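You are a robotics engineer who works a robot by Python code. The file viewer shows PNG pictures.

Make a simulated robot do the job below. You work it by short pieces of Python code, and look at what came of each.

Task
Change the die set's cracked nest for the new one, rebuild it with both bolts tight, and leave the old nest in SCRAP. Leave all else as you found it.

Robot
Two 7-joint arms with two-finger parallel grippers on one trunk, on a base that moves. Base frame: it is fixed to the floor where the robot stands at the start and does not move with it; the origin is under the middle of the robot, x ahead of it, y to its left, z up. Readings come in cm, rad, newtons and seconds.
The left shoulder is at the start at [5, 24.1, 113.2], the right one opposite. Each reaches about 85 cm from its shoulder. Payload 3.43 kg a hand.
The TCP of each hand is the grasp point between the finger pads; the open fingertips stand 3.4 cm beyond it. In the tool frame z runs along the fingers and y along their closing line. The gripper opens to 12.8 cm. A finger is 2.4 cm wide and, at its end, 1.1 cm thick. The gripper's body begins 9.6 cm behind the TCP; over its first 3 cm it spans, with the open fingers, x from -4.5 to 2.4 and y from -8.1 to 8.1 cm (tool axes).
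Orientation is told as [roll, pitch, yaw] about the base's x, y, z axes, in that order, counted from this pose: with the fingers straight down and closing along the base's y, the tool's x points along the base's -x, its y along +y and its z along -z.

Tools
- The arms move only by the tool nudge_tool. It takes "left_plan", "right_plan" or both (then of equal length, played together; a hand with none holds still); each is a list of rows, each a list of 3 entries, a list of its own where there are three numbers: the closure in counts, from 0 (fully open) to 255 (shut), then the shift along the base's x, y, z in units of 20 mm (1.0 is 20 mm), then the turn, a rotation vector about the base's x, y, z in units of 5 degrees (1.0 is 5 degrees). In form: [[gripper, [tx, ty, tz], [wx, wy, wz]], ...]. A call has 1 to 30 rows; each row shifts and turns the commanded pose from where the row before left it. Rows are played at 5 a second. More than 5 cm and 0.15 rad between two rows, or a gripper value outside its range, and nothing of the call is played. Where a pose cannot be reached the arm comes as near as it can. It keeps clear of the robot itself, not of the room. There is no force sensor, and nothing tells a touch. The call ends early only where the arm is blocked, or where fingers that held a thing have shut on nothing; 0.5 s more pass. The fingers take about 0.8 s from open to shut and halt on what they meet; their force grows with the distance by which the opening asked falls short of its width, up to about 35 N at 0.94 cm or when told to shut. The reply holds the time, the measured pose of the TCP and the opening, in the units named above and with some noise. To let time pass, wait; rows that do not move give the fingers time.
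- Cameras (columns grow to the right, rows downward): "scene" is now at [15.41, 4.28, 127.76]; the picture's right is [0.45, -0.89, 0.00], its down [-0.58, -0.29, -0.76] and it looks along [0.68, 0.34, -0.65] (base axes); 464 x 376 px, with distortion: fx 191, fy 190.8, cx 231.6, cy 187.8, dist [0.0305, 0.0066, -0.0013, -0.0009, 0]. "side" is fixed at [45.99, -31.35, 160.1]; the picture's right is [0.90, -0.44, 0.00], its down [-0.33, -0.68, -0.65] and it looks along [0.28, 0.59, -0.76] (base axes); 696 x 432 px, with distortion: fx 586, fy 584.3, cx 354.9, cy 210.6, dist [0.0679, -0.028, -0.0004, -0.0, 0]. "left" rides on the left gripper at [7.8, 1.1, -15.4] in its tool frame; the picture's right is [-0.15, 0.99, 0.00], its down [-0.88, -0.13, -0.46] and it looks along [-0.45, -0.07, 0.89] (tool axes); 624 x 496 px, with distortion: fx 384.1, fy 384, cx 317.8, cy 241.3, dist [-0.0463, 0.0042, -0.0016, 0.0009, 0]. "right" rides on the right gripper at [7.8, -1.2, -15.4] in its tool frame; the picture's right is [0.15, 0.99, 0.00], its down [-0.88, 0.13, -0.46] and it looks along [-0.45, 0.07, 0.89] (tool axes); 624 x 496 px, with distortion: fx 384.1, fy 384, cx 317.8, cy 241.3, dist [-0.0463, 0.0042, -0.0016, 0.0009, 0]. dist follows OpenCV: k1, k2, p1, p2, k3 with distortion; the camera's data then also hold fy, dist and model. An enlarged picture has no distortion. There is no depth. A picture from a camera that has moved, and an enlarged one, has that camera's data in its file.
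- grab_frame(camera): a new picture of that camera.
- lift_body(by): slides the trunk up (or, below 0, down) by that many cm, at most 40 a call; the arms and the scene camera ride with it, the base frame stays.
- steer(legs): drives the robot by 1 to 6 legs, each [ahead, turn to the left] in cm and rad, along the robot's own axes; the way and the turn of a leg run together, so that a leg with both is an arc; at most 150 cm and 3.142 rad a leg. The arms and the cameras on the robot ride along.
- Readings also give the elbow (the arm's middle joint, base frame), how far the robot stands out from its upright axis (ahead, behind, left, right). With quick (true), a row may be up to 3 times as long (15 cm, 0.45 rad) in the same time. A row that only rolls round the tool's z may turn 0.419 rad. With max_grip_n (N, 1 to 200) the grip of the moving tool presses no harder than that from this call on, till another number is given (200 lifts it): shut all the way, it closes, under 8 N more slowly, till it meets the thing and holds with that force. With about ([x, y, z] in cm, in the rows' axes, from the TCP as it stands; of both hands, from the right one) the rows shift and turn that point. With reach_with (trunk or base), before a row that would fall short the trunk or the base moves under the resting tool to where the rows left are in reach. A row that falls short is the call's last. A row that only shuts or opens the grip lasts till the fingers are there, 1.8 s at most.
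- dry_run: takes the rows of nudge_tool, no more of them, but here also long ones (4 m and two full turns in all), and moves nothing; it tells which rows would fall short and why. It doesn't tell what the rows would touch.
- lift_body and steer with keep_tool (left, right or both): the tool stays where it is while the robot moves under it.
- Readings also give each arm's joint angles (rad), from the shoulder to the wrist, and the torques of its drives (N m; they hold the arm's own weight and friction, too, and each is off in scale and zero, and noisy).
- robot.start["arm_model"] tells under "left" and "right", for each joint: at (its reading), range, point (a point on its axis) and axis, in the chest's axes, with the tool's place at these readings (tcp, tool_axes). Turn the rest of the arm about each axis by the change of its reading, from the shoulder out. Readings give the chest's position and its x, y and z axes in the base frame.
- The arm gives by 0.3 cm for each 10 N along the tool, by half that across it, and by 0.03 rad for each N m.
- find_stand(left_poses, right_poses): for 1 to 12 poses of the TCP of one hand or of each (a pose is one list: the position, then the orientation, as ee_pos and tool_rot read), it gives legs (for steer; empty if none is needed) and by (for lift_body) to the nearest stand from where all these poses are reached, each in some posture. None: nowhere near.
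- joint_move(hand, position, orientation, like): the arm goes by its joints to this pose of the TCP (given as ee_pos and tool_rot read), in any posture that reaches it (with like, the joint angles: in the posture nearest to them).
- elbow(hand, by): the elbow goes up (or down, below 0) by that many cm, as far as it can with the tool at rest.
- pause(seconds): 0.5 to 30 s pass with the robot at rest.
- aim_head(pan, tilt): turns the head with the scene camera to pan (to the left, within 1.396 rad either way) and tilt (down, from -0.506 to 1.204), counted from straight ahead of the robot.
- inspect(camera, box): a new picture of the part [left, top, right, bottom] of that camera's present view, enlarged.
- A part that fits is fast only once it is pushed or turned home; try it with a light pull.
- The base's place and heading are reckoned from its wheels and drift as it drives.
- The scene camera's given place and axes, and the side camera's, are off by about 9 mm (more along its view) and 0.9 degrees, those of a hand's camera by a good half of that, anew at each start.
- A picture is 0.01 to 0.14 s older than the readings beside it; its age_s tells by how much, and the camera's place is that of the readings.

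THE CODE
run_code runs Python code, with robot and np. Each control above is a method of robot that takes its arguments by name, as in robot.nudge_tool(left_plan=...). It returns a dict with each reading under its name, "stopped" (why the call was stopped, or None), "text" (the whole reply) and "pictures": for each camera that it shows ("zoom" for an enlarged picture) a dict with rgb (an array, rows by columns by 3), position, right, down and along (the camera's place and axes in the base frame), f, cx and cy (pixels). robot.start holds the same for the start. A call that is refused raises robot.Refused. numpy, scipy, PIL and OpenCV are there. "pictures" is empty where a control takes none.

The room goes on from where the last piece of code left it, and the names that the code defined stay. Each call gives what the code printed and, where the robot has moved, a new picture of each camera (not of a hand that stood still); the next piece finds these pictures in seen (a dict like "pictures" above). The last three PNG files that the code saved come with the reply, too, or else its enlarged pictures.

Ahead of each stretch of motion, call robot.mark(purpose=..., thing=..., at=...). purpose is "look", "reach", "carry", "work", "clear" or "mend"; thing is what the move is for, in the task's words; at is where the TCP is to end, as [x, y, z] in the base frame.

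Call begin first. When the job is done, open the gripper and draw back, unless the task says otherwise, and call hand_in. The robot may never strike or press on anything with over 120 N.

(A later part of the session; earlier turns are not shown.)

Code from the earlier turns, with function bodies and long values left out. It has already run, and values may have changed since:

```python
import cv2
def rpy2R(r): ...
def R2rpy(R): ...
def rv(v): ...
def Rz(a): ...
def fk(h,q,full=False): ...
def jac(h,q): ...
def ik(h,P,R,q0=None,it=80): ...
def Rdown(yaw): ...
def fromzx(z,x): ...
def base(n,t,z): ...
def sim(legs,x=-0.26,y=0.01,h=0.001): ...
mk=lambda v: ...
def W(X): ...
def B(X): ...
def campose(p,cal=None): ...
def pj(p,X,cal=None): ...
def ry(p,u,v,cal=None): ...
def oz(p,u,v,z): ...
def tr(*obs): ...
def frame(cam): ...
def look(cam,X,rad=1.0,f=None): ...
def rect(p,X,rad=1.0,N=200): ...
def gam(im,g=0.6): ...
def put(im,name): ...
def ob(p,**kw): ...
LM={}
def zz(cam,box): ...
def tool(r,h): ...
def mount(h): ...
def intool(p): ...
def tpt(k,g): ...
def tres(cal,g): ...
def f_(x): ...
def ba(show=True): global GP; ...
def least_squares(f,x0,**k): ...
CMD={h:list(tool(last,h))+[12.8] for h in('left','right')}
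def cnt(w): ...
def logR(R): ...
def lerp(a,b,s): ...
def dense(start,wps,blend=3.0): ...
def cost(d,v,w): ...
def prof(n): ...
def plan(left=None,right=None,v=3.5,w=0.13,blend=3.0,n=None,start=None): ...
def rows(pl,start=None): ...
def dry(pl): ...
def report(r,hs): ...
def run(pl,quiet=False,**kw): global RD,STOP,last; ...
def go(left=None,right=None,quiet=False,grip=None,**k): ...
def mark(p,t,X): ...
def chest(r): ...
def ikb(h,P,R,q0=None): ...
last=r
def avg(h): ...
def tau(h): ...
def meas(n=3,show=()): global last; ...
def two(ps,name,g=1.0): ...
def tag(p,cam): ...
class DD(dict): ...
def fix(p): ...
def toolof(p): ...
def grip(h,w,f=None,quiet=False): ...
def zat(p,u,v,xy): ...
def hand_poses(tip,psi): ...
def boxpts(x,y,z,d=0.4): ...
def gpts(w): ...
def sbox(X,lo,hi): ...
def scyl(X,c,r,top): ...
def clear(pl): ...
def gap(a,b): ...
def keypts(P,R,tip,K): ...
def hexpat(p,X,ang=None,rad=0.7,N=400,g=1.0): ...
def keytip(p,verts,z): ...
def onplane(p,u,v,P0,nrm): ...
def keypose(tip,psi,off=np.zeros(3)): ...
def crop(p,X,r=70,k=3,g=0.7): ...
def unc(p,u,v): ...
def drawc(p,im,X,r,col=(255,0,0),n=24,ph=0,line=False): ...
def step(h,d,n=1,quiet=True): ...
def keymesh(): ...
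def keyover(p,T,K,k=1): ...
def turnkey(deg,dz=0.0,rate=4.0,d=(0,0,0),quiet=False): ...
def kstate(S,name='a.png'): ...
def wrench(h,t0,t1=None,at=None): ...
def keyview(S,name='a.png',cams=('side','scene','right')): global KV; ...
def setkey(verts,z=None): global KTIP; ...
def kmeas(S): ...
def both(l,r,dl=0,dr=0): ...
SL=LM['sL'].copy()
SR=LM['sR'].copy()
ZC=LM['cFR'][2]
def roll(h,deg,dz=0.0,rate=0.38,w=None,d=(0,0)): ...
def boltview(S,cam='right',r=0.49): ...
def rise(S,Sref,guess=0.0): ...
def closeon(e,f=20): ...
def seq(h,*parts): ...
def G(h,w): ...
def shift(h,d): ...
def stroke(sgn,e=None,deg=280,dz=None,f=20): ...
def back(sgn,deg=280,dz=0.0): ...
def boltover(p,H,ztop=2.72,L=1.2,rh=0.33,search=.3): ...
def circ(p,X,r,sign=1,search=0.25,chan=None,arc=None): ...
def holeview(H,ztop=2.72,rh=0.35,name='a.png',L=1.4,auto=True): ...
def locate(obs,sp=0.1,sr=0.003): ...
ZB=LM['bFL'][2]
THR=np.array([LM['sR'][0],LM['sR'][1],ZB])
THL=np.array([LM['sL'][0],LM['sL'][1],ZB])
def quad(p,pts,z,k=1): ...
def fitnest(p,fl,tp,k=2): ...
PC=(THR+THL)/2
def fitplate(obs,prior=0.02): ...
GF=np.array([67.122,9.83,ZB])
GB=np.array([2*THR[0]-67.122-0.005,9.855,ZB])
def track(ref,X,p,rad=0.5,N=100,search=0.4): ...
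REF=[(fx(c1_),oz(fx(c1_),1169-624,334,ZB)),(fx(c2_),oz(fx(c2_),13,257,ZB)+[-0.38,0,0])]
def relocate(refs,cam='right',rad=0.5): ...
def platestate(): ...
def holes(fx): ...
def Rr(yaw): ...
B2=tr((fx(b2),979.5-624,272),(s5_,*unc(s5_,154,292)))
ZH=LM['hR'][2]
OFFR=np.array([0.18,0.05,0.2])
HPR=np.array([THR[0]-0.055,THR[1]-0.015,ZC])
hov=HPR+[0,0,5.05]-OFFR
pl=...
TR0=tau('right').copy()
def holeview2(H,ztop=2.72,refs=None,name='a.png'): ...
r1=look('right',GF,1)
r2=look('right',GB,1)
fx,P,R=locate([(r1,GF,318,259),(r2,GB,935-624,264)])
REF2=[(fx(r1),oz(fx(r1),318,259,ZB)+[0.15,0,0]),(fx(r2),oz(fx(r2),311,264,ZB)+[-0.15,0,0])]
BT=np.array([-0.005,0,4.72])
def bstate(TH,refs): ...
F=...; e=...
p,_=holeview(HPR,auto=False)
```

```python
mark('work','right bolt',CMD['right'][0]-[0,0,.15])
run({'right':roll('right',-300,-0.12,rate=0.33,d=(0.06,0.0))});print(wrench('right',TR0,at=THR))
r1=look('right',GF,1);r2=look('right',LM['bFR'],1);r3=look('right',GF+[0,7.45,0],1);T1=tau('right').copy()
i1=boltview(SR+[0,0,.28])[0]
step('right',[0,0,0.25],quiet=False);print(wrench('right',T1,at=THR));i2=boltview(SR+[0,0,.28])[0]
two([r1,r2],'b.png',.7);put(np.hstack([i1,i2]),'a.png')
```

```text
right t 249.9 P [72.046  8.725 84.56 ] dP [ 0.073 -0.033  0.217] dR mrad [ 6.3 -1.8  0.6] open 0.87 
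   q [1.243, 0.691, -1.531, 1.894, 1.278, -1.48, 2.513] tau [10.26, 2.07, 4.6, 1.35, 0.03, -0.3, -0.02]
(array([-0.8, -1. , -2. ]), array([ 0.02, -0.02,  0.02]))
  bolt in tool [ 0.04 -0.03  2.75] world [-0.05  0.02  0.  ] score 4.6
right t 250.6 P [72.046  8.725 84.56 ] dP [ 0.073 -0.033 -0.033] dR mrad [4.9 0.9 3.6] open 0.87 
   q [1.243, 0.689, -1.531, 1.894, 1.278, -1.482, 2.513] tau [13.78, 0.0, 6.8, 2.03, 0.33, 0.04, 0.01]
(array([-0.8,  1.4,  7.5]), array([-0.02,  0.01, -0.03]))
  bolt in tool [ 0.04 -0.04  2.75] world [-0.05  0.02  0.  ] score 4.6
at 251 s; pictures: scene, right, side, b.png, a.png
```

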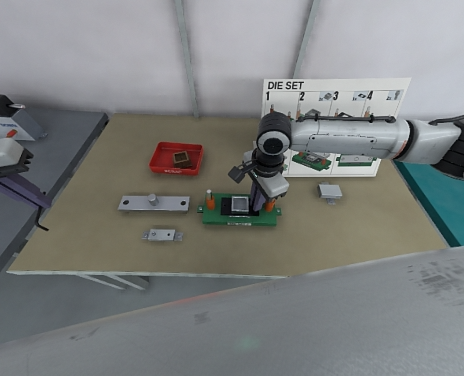

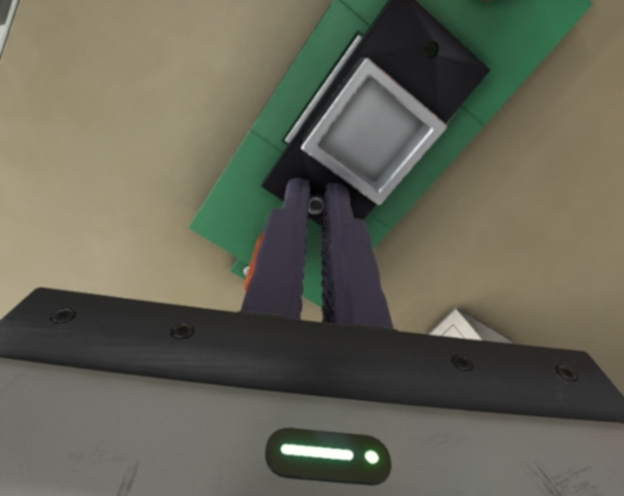

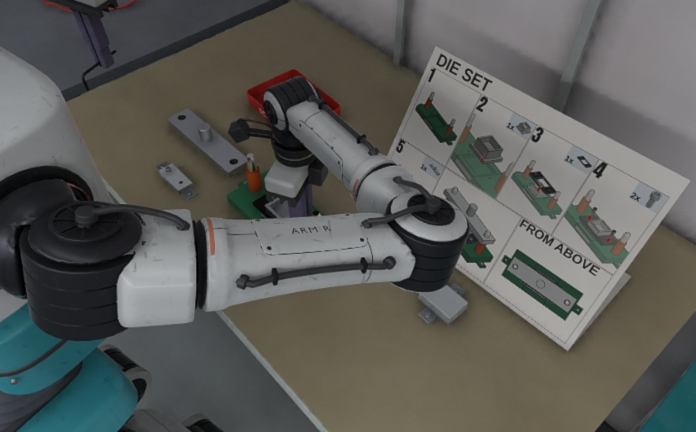

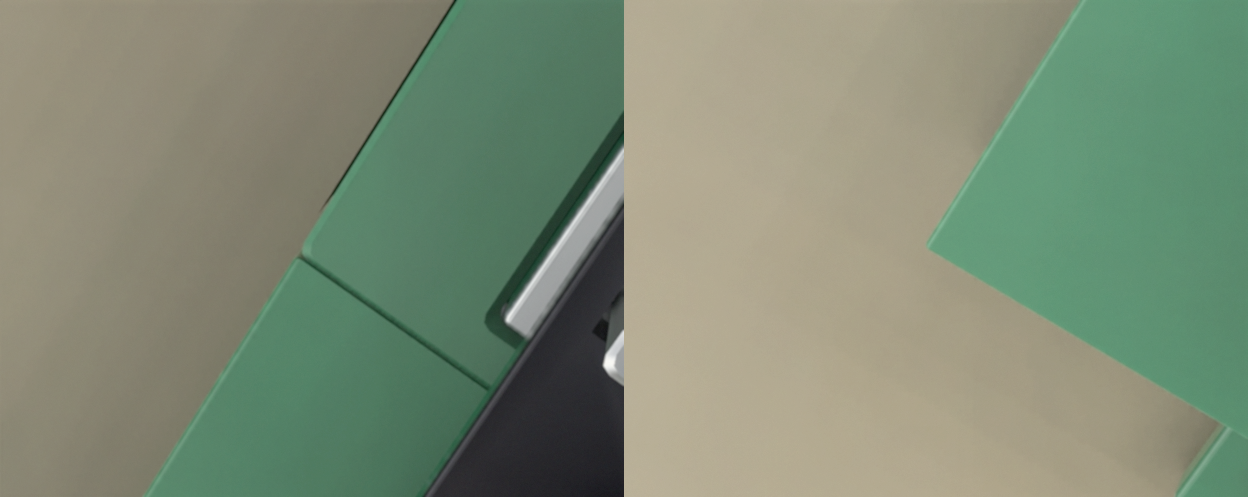

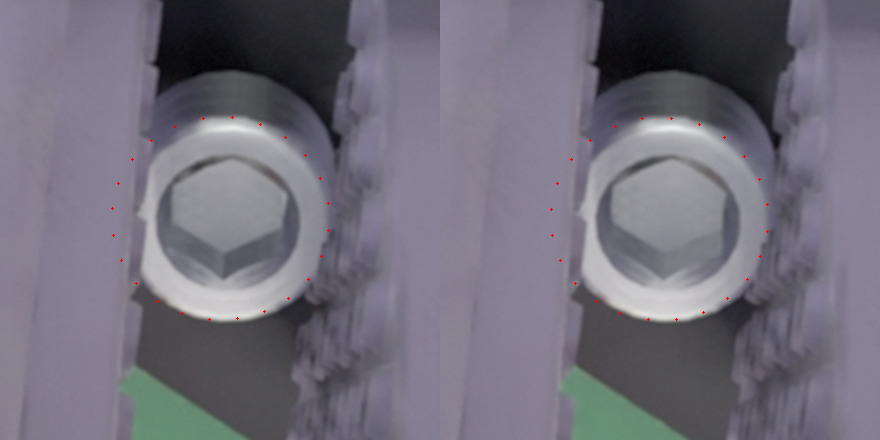

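```python
def height(TH,refs,guess):
    fx,P,R=relocate(refs);S=np.array([TH[0],TH[1],81.543+guess]);v=fx(look('right',S,1));C=circ(v,S,.318,sign=-1,search=.2)[0]
    o=campose(v)[0];d=C-o;h=guess+((C-S)[:2]@d[:2])/(d[:2]@d[:2])*(-d[2]);ft=P+R@[0,0,3.4]
    print('   rise %.3f'%h,'fingertip over plate %.2f'%(ft[2]-ZC),'axis - hand',np.round(TH-ft,2)[:2]);return h,TH-ft,ft[2]-ZC,hexpat(v,C,N=300),fx
def lefthole(fx=lambda p:p):
    X=[THL[0],THL[1],ZC];return cv2.resize(crop(fx(look('right',X,1)),X,r=70,k=3,g=.5),(300,300))
DE=np.array([-0.05,0.0]);ims=[];hs=[lefthole()]
run(seq('right',shift('right',[0,0,-0.15]),G('right',1.5),lambda:roll('right',300,0,d=DE)),True)
h,e,zf,im,fx=height(THR,REF2,.28);ims.append(im);hs.append(lefthole(fx))
for k in range(2):
    stroke(-1,e,deg=300)
    back(-1,300,dz=0.083+(0.15-zf)*.7)
    h,e,zf,im,fx=height(THR,REF2,h-.08);ims.append(im)
hs.append(lefthole(fx));put(np.vstack([np.hstack(ims),np.hstack(hs)]),'a.png')
```

```text
locate res [ 0.2 -0.3 -0.2  0.2] tool [72.061  8.873 84.602] -cmd [0.138 0.115 0.158] [ 0.1 -6.2  5.9]
   rise 0.138 fingertip over plate 0.23 axis - hand [-0.01 -0.02]
stroke t 259.5 open 0.87 dP [0.23 0.05 0.13] q7 2.519 tau [10.71, 2.14, 4.93, 1.67, 0.68, -0.72, 0.0]
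locate res [-0.  -0.3 -0.2  0.1] tool [72.023  8.865 84.445] -cmd [0.101 0.107 0.057] [ 2.  -7.3  5.7]
   rise 0.059 fingertip over plate 0.07 axis - hand [ 0.03 -0.02]
stroke t 268.3 open 0.86 dP [0.26 0.01 0.17] q7 2.517 tau [9.91, 0.94, 4.36, 1.41, 0.48, -0.53, 0.02]
locate res [-0.1 -0.1  0.1 -0.2] tool [72.03   8.811 84.412] -cmd [ 0.107  0.053 -0.03 ] [-0.2 -4.   4.5]
   rise -0.023 fingertip over plate 0.04 axis - hand [0.03 0.04]
at 273 s; pictures: scene, right, side, a.png
```

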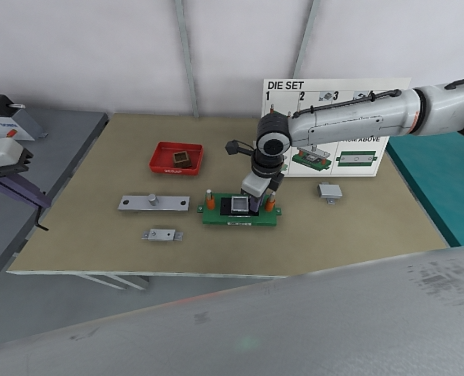

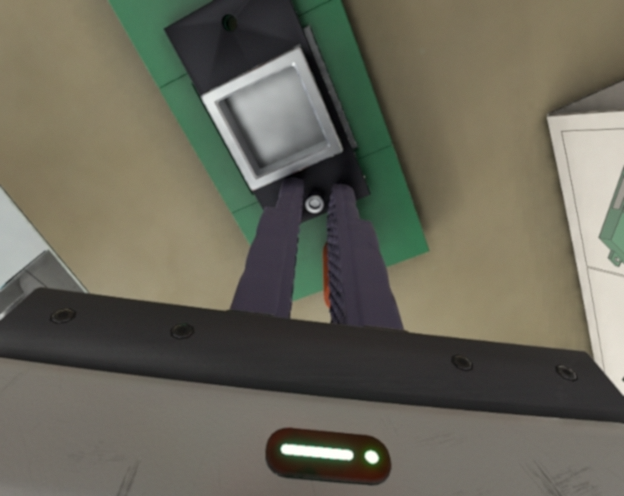

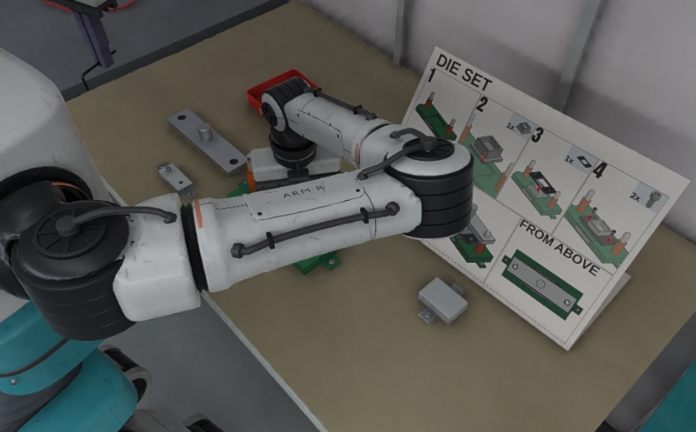

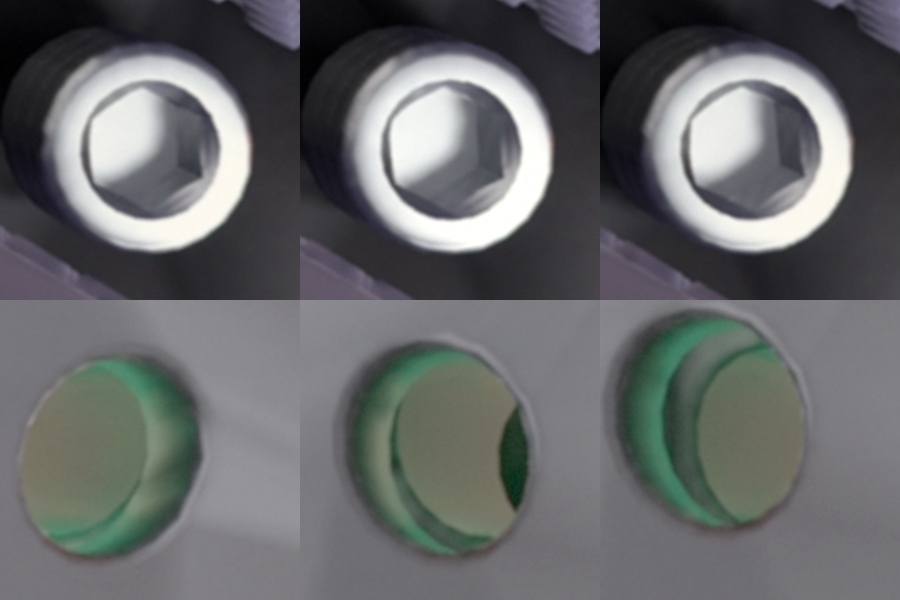

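```python
ph=fx(look('right',[THL[0],THL[1],ZC],1));HPL=circ(ph,[THL[0],THL[1],ZC],0.33,sign=1,search=.3,chan=[-1,2,-1])[0];print(HPL,HPL-THL)
OFFR=np.array([0.14,0.07,0.26]);HB=B2[0]
mark('reach','left bolt',HB+[0,0,2.7])
pl=plan(right=[(CMD['right'][0]+[0,0,3.3],),([65,10,88],Rr(232),1.7),([63,24,87.5],),(HB+[0,0,7.0]-OFFR,Rr(223)),(HB+[0,0,3.9]-OFFR,)],v=3.2,w=.145,blend=1.5);clear(pl);run(pl)
b1=look('right',HB,1);b2=look('right',LM['hR']+[0,-1,0],1);two([b1,b2],'a.png',.8)
```

```text
[71.993 18.397 80.973] [-0.067  0.129  0.843]
right {'table': 2.06, 'base': 1.67, 'postR': 0.82, 'nest': 0.28}
right t 276.3 P [63.059 37.511 83.42 ] dP [ 0.291 -0.027 -0.127] dR mrad [ 0.6 -2.8  7.6] open 1.74 
   q [1.393, -0.278, -1.782, 1.173, 1.468, -1.354, -2.197] tau [12.26, -0.92, 5.04, 0.59, -0.09, 0.01, -0.09]
at 276 s; pictures: scene, right, side, a.png
```

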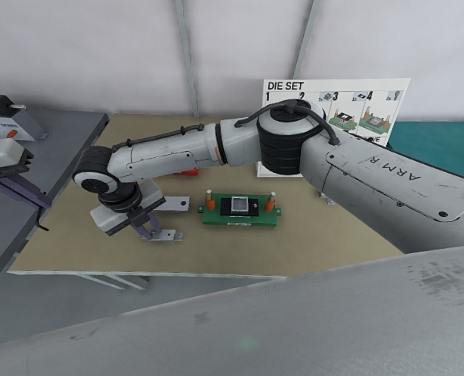

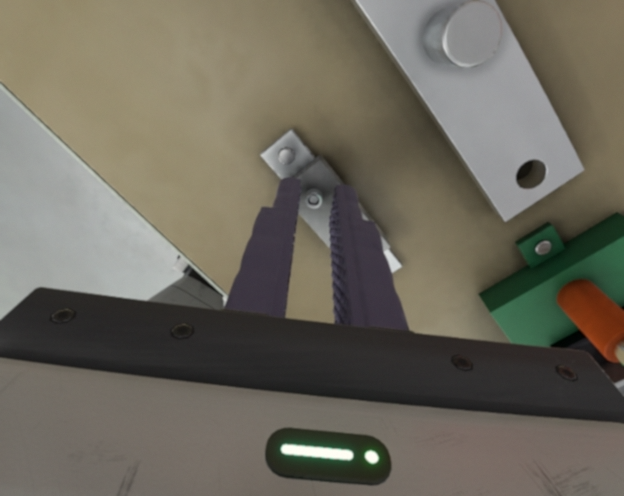

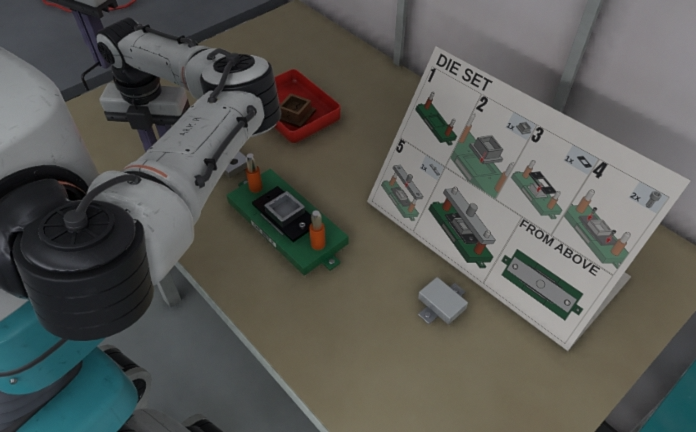

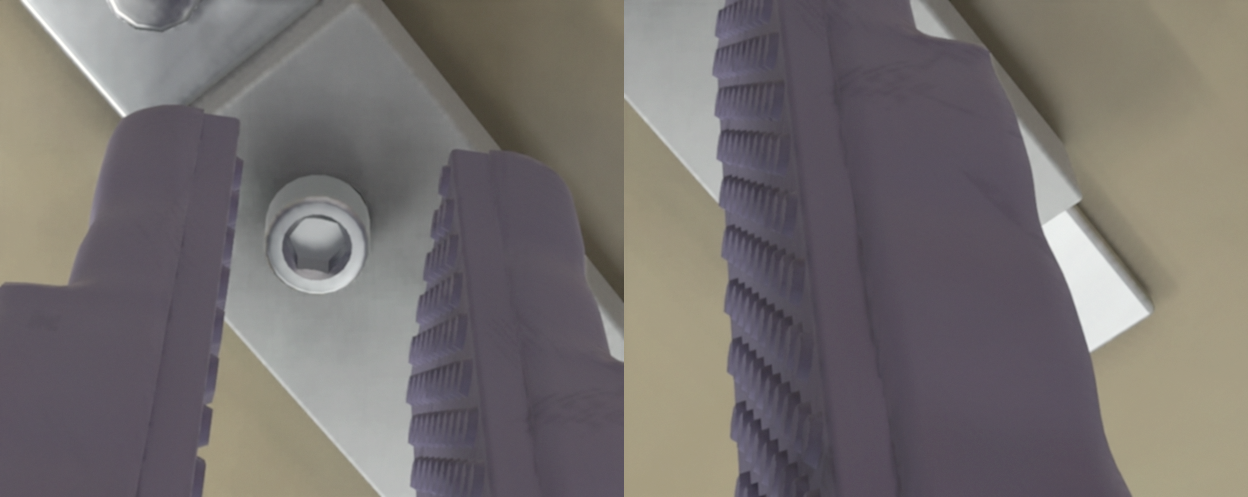

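```python
fx,P,R=locate([(b1,LM['cHBL'],356,2),(b2,LM['cHBR'],1083-624,199),(b1,HB,316,245)])
d_=np.array([(HB[0]*2+LM['hL'][0])/3,(HB[1]*2+LM['hL'][1])/3,ZH+0.14])-(P+R@[0,0,3.4]);print(d_)
go(right=[(CMD['right'][0]+d_,)],v=0.8)
grip('right',0,20);assert 0.75<last['right_opening']<1.05
mark('carry','left bolt',[THL[0],THL[1],85])
s3_=look('scene',PC,1)
OFFR=np.array([0.16,0.08,0.05]);HPL=np.array([THL[0]-0.1,THL[1]+0.02,ZC]);hov=HPL+[0,0,5.25]-OFFR
pl=plan(right=[(CMD['right'][0]+[0,0,3.5],),([63.5,27,88],Rr(232)),([65.5,hov[1],88.3],Rr(243)),(hov+[0,0,2.2],),(hov,)],v=2.2,w=.14,blend=1.5);clear(pl);run(pl);TR0=tau('right').copy()
GFL=GF+[-0.02,7.46,0];GBL=GB+[-0.02,7.46,0]
r1=look('right',LM['bFL'],1);r2=look('right',LM['bFL']+[10,0,0],1);r3=look('right',LM['rDL'],1);r4=look('right',GBL,1);two([r1,r2],'b.png',.7);two([r3,r4],'c.png',.7)
p,e=holeview(HPL)
```

```text
locate res [ 0.1  0.3  0.2 -0.1 -0.3 -0.2] tool [62.962 37.507 83.459] -cmd [ 0.194 -0.031 -0.088] [ 0.7 -2.2  7.4]
[-0.043  0.061 -0.777]
right t 276.8 P [62.716 37.552 82.79 ] dP [-0.009 -0.048  0.02 ] dR mrad [ 2.1 -1.4  7.6] open 1.73 
   q [1.375, -0.284, -1.792, 1.159, 1.457, -1.342, -2.201] tau [12.95, -0.83, 5.06, 0.62, -0.02, -0.13, -0.1]
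right t 277.8 P [62.742 37.534 82.79 ] dP [ 0.017 -0.066  0.02 ] dR mrad [ 2.1 -1.4  7.6] open 0.9 
   q [1.375, -0.283, -1.792, 1.159, 1.457, -1.342, -2.201] tau [12.5, -1.47, 5.18, 0.37, 0.0, -0.1, -0.05]
right {'table': 1.83, 'base': 2.64, 'postL': 1.5, 'nest': 0.6}
right t 281.5 P [71.672 18.16  86.22 ] dP [-0.128 -0.048  0.047] dR mrad [-0.7 -5.5 -1.5] open 0.9 
   q [1.525, 0.372, -1.794, 1.709, 1.487, -1.337, -2.665] tau [13.84, 0.2, 5.82, 0.4, -0.09, -0.02, 0.0]
hole score 4.6
head in tool [ 0.02 -0.01  2.72] hole - tip [ 0.038  0.13  -0.499]
at 282 s; pictures: scene, right, side, b.png, c.png, a.png
```

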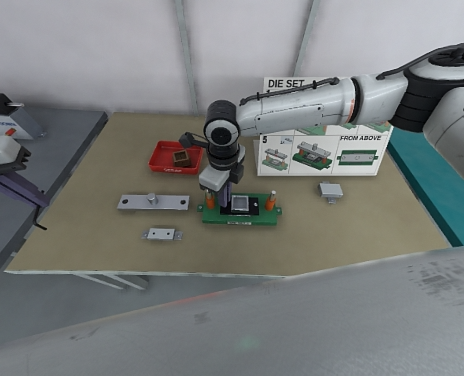

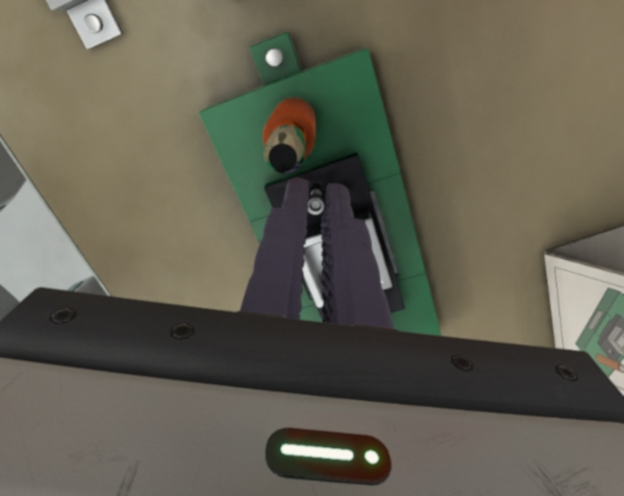

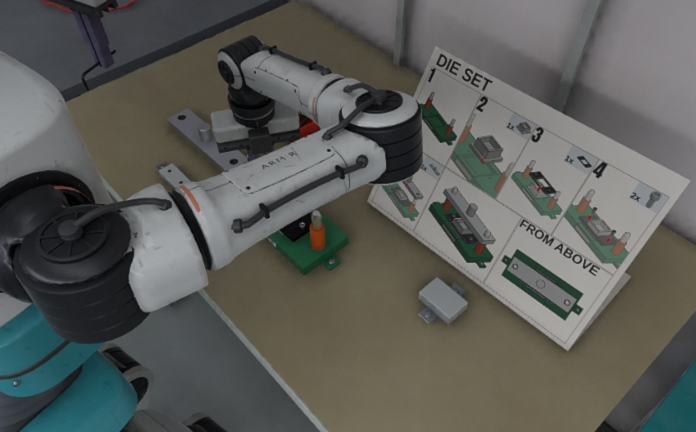

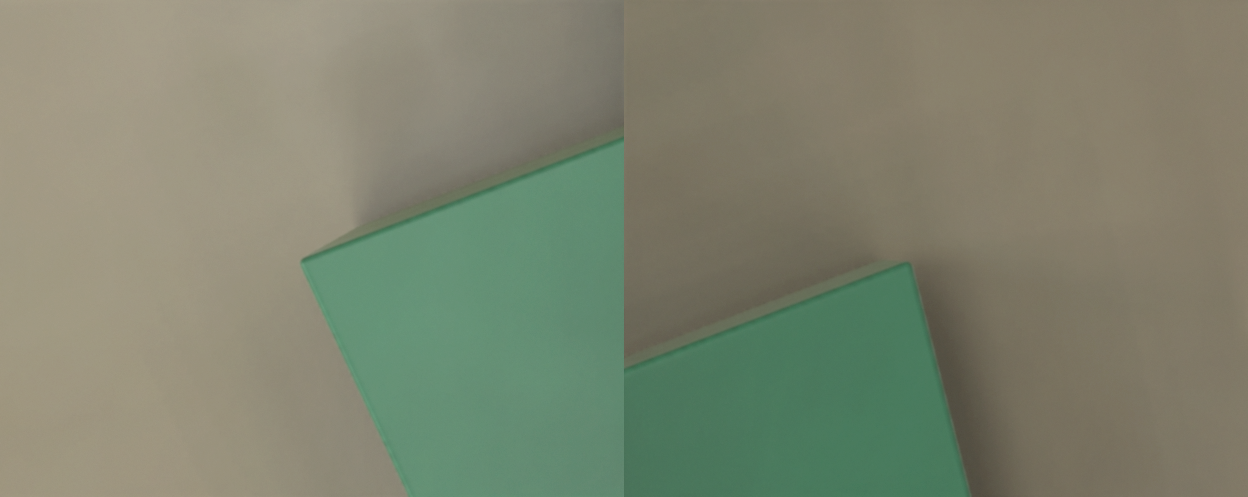

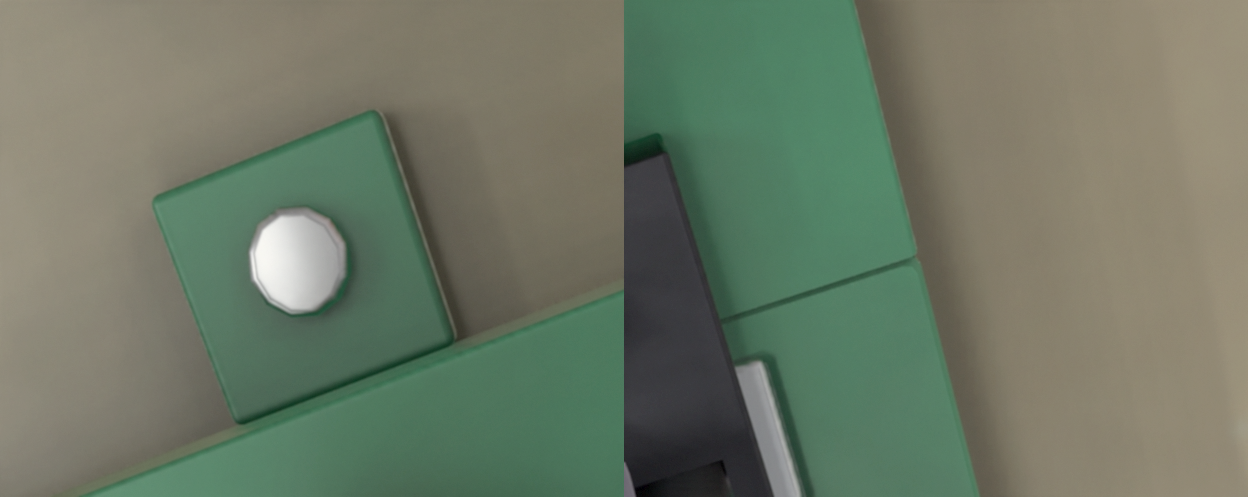

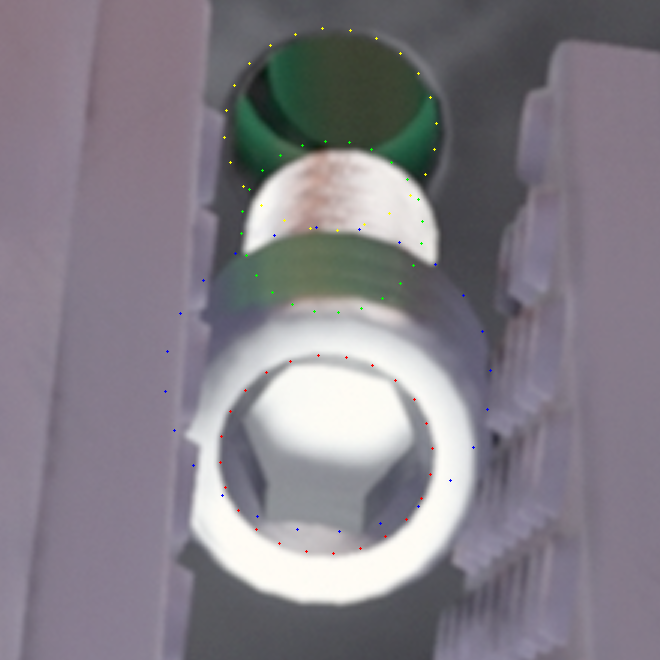

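```python
bBL=np.array([2*(THL[0]-0.016)-LM['bFL'][0],LM['bFL'][1]+0.027,ZB])
fx,P,R=locate([(r1,LM['bFL'],299,261),(r2,bBL,911-624,261),(r3,LM['rDL'],297.5,261)])
REF3=[(fx(r1),oz(fx(r1),299,261,ZB)),(fx(r2),oz(fx(r2),287,261,ZB)),(fx(r4),oz(fx(r4),917-624,257,ZB)+[-.15,0,0])]
BT=np.array([-0.005,0.02,4.72]);HPL=oz(fx(p),*unc(p,336,130),ZC);e=HPL-(P+R@BT);print(HPL-THL,e)
step('right',[e[0]*.7,e[1]*.7,e[2]+0.12],n=1)
fx,P,R=relocate(REF3);print(HPL-(P+R@BT));p=fx(look('right',P+R@[0,0,4.2],1));im,_=boltover(p,HPL,2.72,1.4,.35);put(im,'a.png')
```

```text
locate res [ 0.3  0.8 -0.3 -0.1  0.4 -0.8] tool [71.883 18.191 86.17 ] -cmd [ 0.084 -0.017 -0.003] [-0.2 -5.8 -0.4]
[-0.074  0.081  0.843] [ 0.046  0.164 -0.477]
locate res [-0.1 -0.1 -0.1  0.2  0.2 -0.3] tool [71.978 18.37  85.774] -cmd [ 0.147  0.047 -0.042] [-0.4 -6.4 -0.1]
[-0.052 -0.014 -0.081]
head in tool [ 0.02 -0.01  2.72] hole - tip [-0.039 -0.048 -0.081]
at 282 s; pictures: scene, right, side, a.png
```

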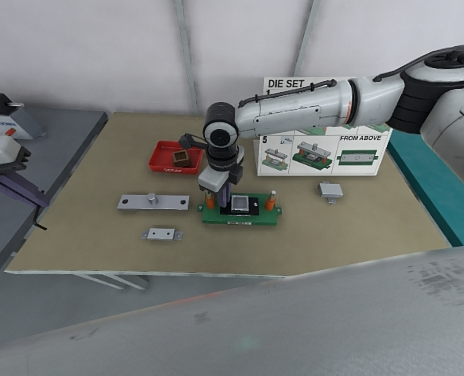

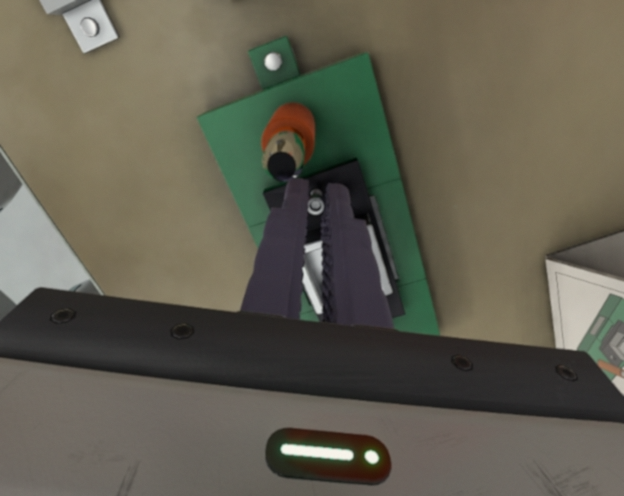

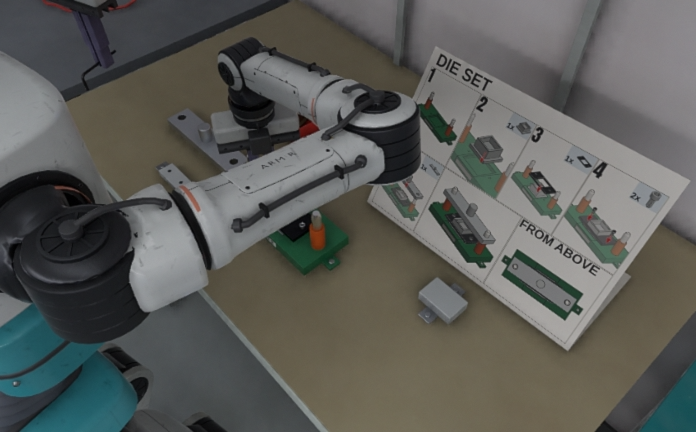

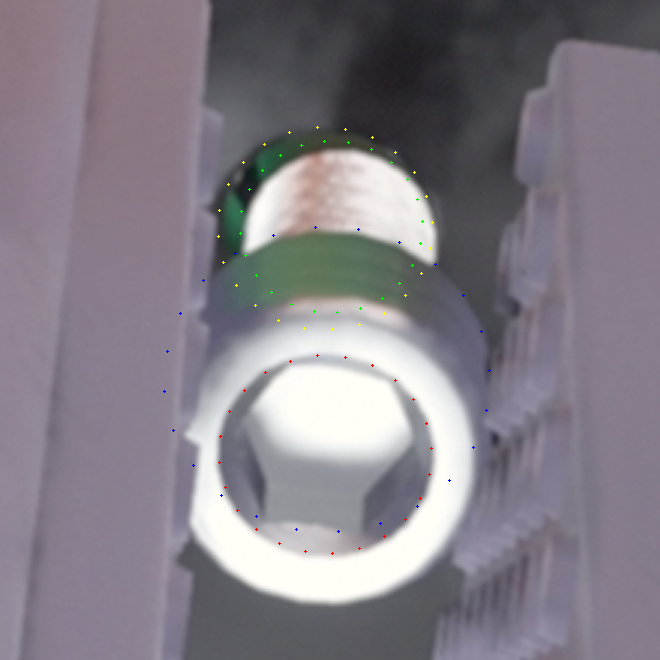

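```python
TH_=THL+[0,0.025,0]
step('right',[-0.008,-0.008,-0.4],n=2);e,F=bstate(TH_,REF3)
if abs(F[2])<2.5:
    step('right',[e[0]*.5,e[1]*.6,e[2]+0.1],n=1);e,F=bstate(TH_,REF3)
    for k in range(2):
        if np.linalg.norm(e[:2])>0.04: step('right',[e[0]*.45,e[1]*.6,-0.02],n=1);e,F=bstate(TH_,REF3)
    if np.linalg.norm(e[:2])<0.045:
        step('right',[e[0]*.3,e[1]*.3,e[2]-0.22],n=1);e,F=bstate(TH_,REF3)
p,_=holeview(HPL,auto=False)
```

```text
locate res [-0.3 -0.   0.1  0.1  0.2 -0.2] tool [71.909 18.28  85.297] -cmd [ 0.086 -0.035 -0.119] [-0.9 -6.3 -0. ]
   thread - tip [ 0.091  0.022 -0.448] F [-0.1 -0.1 -0.3]
locate res [-0.2 -0.  -0.1  0.3  0.3 -0.4] tool [72.001 18.247 84.967] -cmd [ 0.133 -0.081 -0.101] [-0.8 -5.4 -0.5]
   thread - tip [ 0.003  0.054 -0.118] F [ 0.1  0.  -0.1]
locate res [ 0.1  0.1  0.1  0.2 -0.1 -0.5] tool [71.988 18.359 84.961] -cmd [ 0.118 -0.001 -0.087] [-0.8 -6.  -0. ]
   thread - tip [ 0.014 -0.058 -0.111] F [-0.1 -0.3  0.2]
locate res [ 0.1  0.   0.1  0.3 -0.  -0.5] tool [71.995 18.361 84.959] -cmd [ 0.119  0.036 -0.069] [-0.8 -5.8 -0.3]
   thread - tip [ 0.008 -0.059 -0.109] F [-0.3 -0.2  0.2]
head in tool [ 0.02 -0.    2.72] hole - tip [ 0.002 -0.013  0.659]
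at 284 s; pictures: scene, right, side, a.png
```

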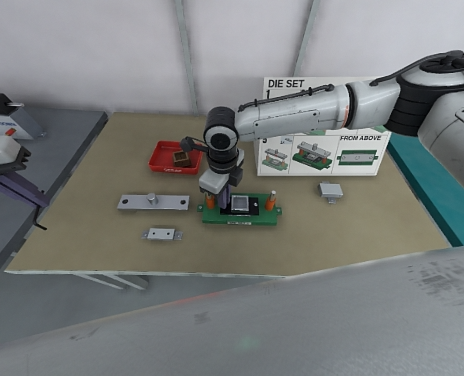

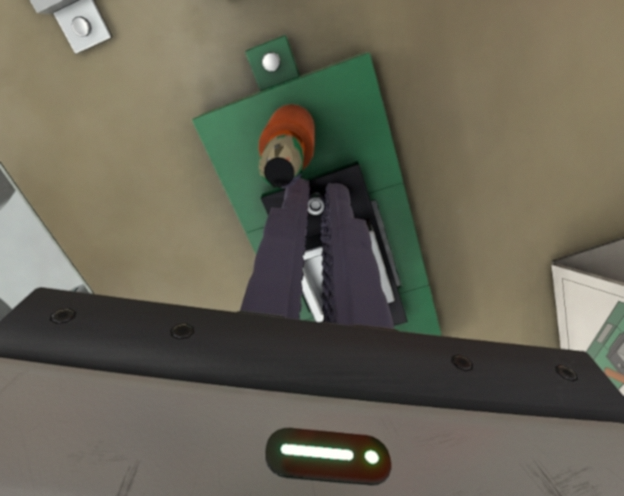

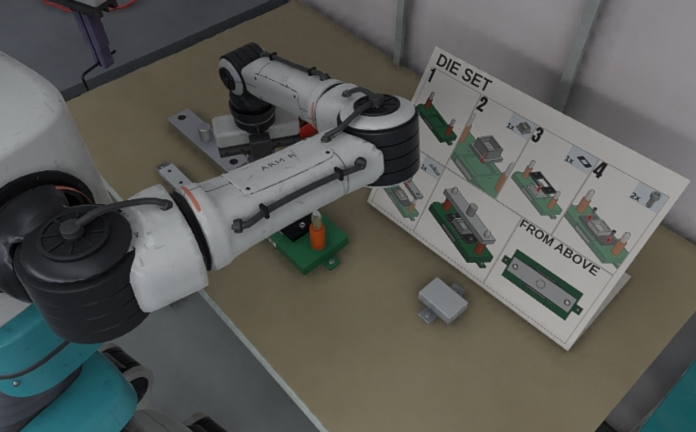

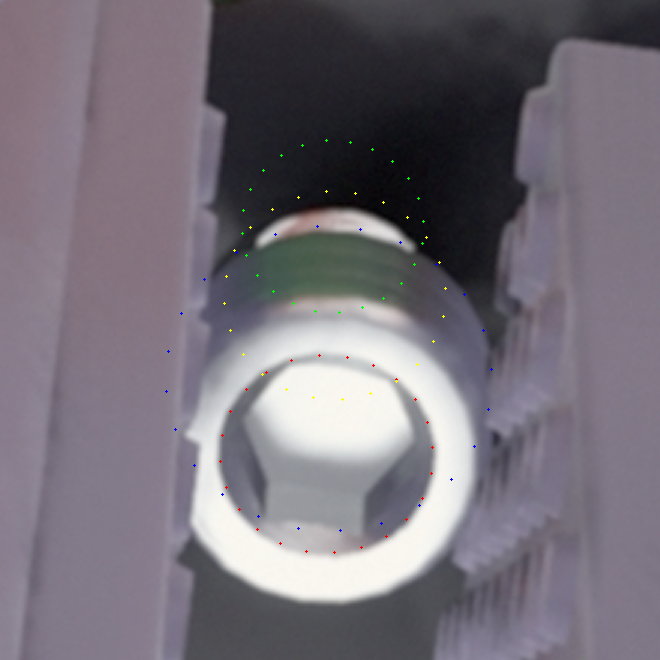

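```python
step('right',[0.003,-0.015,-0.3],n=2);e,F=bstate(TH_,REF3)
p,_=holeview(HPL,auto=False)
```

```text
locate res [-0.1 -0.1 -0.   0.3  0.2 -0.3] tool [72.014 18.223 84.623] -cmd [ 0.135 -0.087 -0.105] [-1.5 -5.5 -1.4]
   thread - tip [-0.01   0.082  0.227] F [-0.6  1.3 -0.6]
head in tool [0.01 0.   2.72] hole - tip [-0.067  0.134  1.04 ]
at 285 s; pictures: scene, right, side, a.png
```

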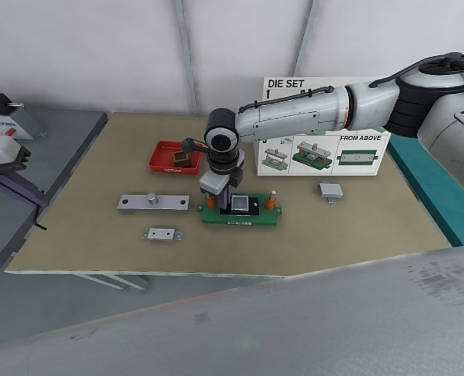

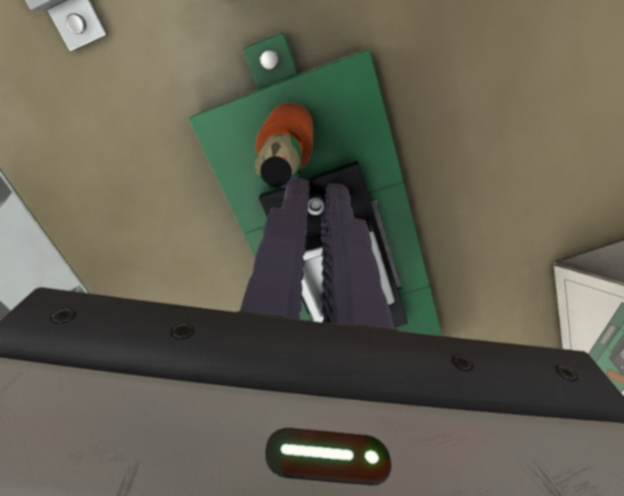

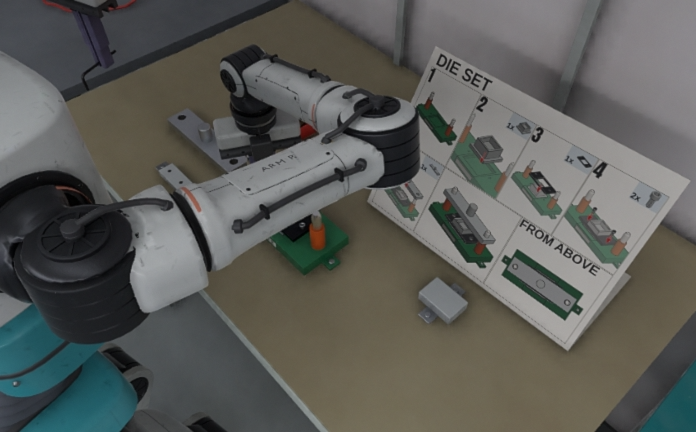

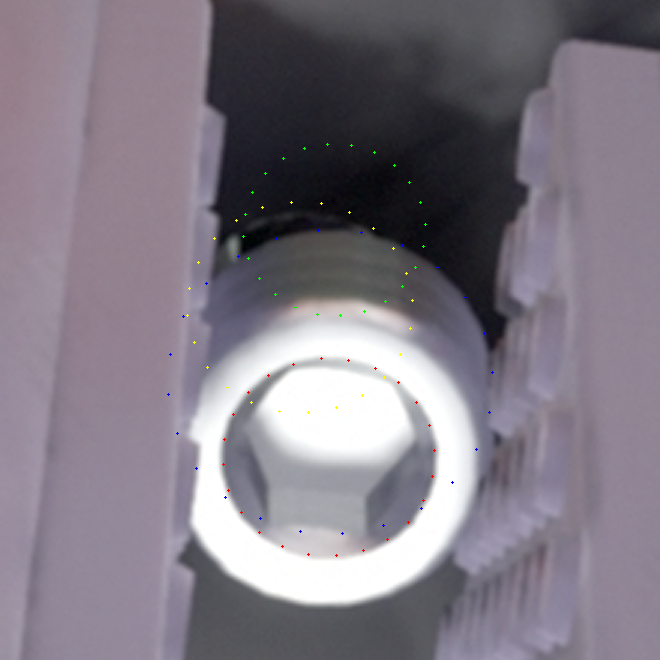

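```python
mark('work','left bolt',CMD['right'][0]-[0,0,.15])
run({'right':roll('right',-300,-0.14,rate=0.33,d=(0.0,0.02))});print(wrench('right',TR0,at=THL))
T1=tau('right').copy();i1=boltview(SL+[0,0,.28])[0]
step('right',[0,0,0.25],quiet=False);F=wrench('right',T1,at=THL)[0];print(F);i2=boltview(SL+[0,0,.28])[0]
put(np.hstack([i1,i2]),'a.png')
```

```text
right t 288.8 P [71.947 18.245 84.56 ] dP [ 0.068 -0.085 -0.028] dR mrad [ 3.3 -1.7 -4.6] open 0.9 
   q [1.281, 0.387, -1.545, 1.682, 1.293, -1.511, 2.519] tau [13.54, -0.79, 7.14, 1.89, -0.08, 0.69, -0.01]
(array([-0.3,  2.6,  1.7]), array([ 0.  , -0.05,  0.02]))
  bolt in tool [ 0.   -0.01  2.76] world [-0.01 -0.   -0.  ] score 4.7
right t 289.2 P [71.954 18.232 84.56 ] dP [ 0.075 -0.098 -0.278] dR mrad [ 5.  -0.6 -1.7] open 0.9 
   q [1.281, 0.391, -1.543, 1.686, 1.295, -1.51, 2.515] tau [16.07, 0.03, 8.47, 2.53, 0.23, -0.14, -0.11]
[-1.2 -3.   7.7]
  bolt in tool [0.01 0.   2.74] world [-0.01  0.01  0.  ] score 4.7
at 289 s; pictures: scene, right, side, a.png
```

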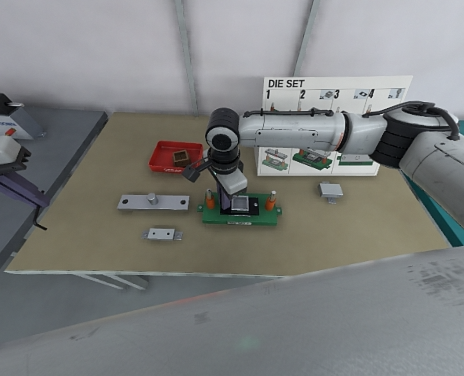

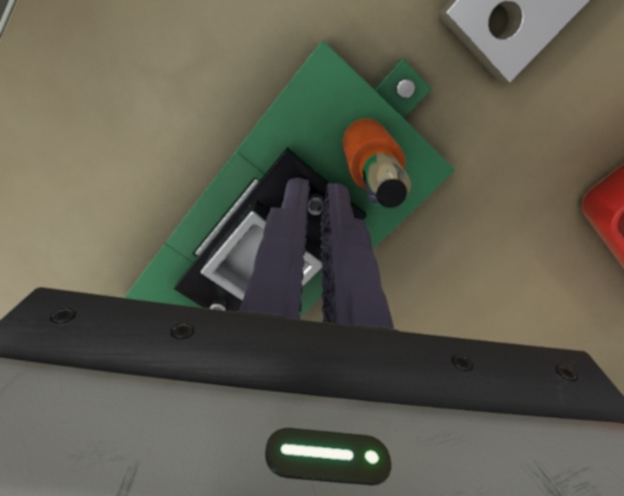

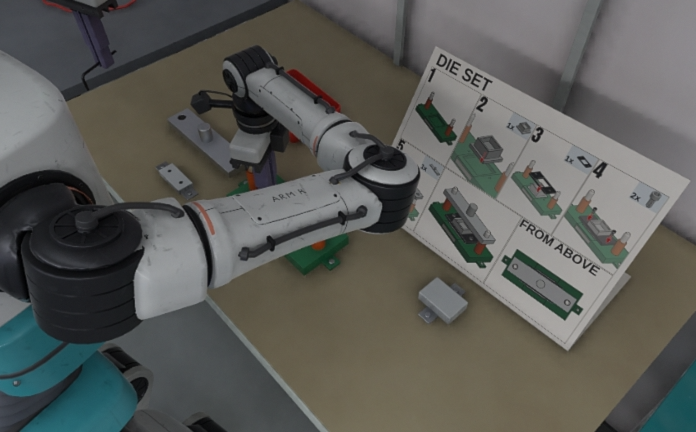

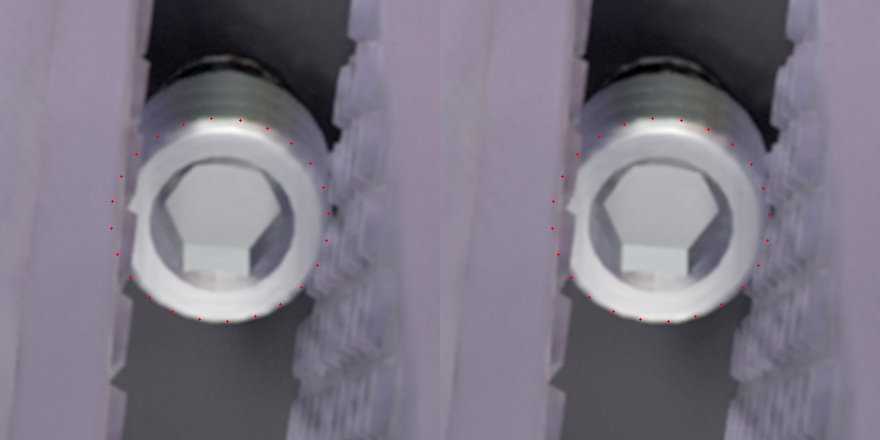

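```python
def inhand():
    P,R=avg('right');v=look('right',P+R@[0,0,2.9],1);return cv2.resize(crop(v,P+R@[0,0,2.9],r=75,k=2,g=.8),(300,300))
DE=np.array([-0.02,0.0]);A_=[];B_=[]
run(seq('right',shift('right',[0,0,-0.2]),G('right',1.5),lambda:roll('right',300,0,d=DE)),True)
h,e,zf,im,fx=height(THL,REF3,.28)
for k in range(3):
    A_.append(inhand());stroke(-1,e,deg=300,dz=-0.07);B_.append(inhand())
    back(-1,300,dz=0.07+(0.15-zf)*.6)
    h,e,zf,im,fx=height(THL,REF3,h-.08)
A_.append(inhand());B_.append(im);put(np.vstack([np.hstack(A_),np.hstack(B_)]),'a.png')
```

```text
locate res [ 0.1 -0.1 -0.1  0.3  0.2 -0.5] tool [71.995 18.261 84.586] -cmd [ 0.135 -0.069 -0.052] [ 1.4 -9.1  7.7]
   rise 0.385 fingertip over plate 0.21 axis - hand [ 0.02 -0.  ]
stroke t 298.7 open 0.91 dP [ 0.17 -0.04 -0.1 ] q7 2.519 tau [13.97, -1.66, 7.38, 1.7, 0.14, 0.5, -0.05]
locate res [-0.2 -0.2  0.3  0.5  0.1 -0.5] tool [71.998 18.39  84.566] -cmd [ 0.138  0.06  -0.034] [ 1.9 -8.6  4.3]
   rise 0.298 fingertip over plate 0.19 axis - hand [ 0.02 -0.13]
stroke t 308.1 open 0.9 dP [0.05 0.2  0.03] q7 2.515 tau [13.11, 0.52, 6.06, 1.6, -0.09, -0.08, -0.03]
locate res [ 0.  -0.1  0.1  0.5 -0.1 -0.3] tool [72.022 18.232 84.612] -cmd [0.145 0.01  0.038] [-1.  -5.9  3.5]
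   rise 0.212 fingertip over plate 0.24 axis - hand [0.01 0.03]
stroke t 316.9 open 0.86 dP [ 0.13  0.02 -0.07] q7 2.512 tau [13.03, -0.14, 5.79, 1.33, -0.12, -0.3, -0.03]
locate res [-0.2 -0.3  0.2  0.5  0.1 -0.2] tool [72.052 18.221 84.451] -cmd [ 0.175 -0.001 -0.07 ] [ 0.1 -6.9  5.1]
   rise 0.123 fingertip over plate 0.08 axis - hand [-0.03  0.04]
at 321 s; pictures: scene, right, side, a.png
```

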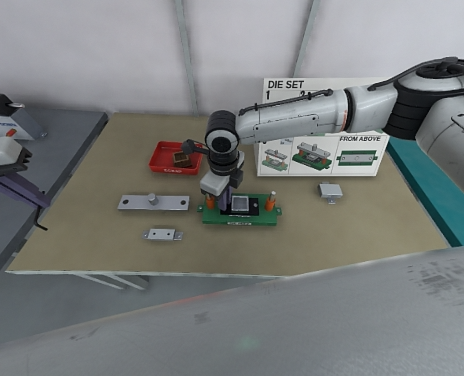

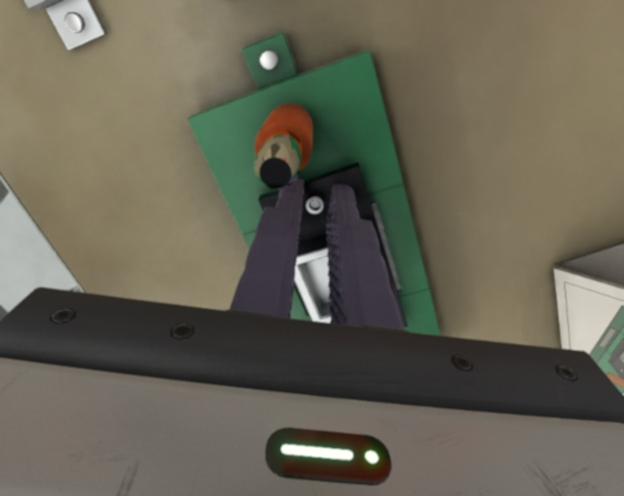

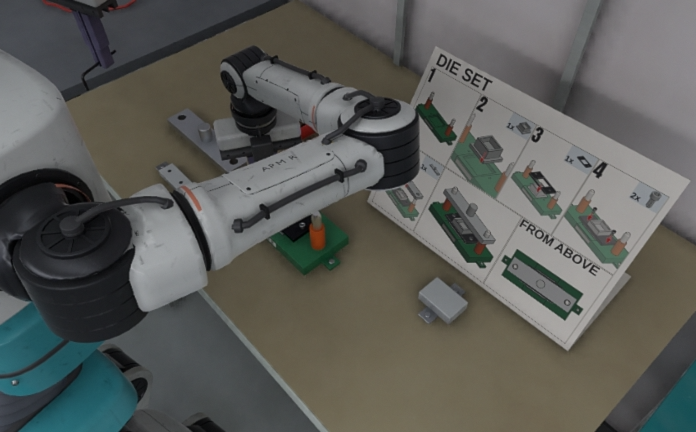

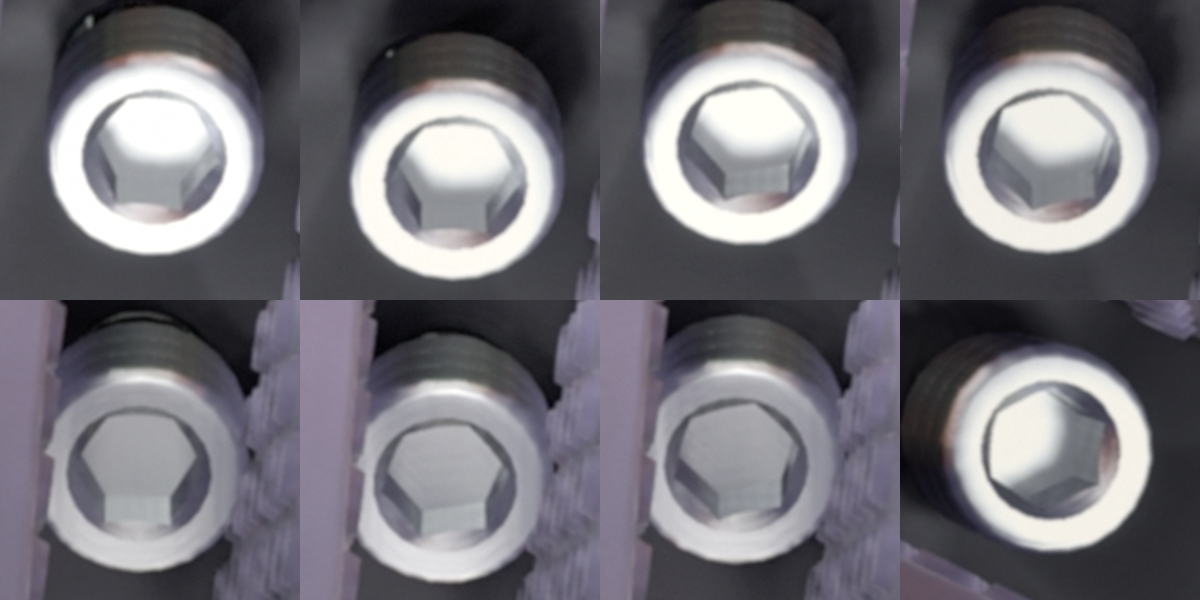

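```python
def slowstroke(e,zf,f=20):
    ims=[inhand()]
    run(seq('right',shift('right',[e[0]*.5,e[1]*.5,(0.12-zf)*.5]),G('right',0.0),lambda:roll('right',-100,-0.015)),True,max_grip_n=f)
    for k in range(3):
        if k: run({'right':roll('right',-100,-0.015,d=-DE/2)},True)
        P,R=avg('right');print('t7',last['right_joint torques'][6],'open',last['right_opening'],'lag',np.round(logR(R@CMD['right'][1].T)*1000,1));ims.append(inhand())
    return np.hstack(ims)
put(slowstroke(e,zf),'a.png')
```

```text
t7 -0.02 open 0.87 lag [-3.7 -4.5  2.7]
t7 -0.04 open 0.84 lag [-3.9  1.6  4. ]
t7 0.02 open 0.87 lag [5.3 0.8 5.4]
at 328 s; pictures: scene, right, side, a.png
```

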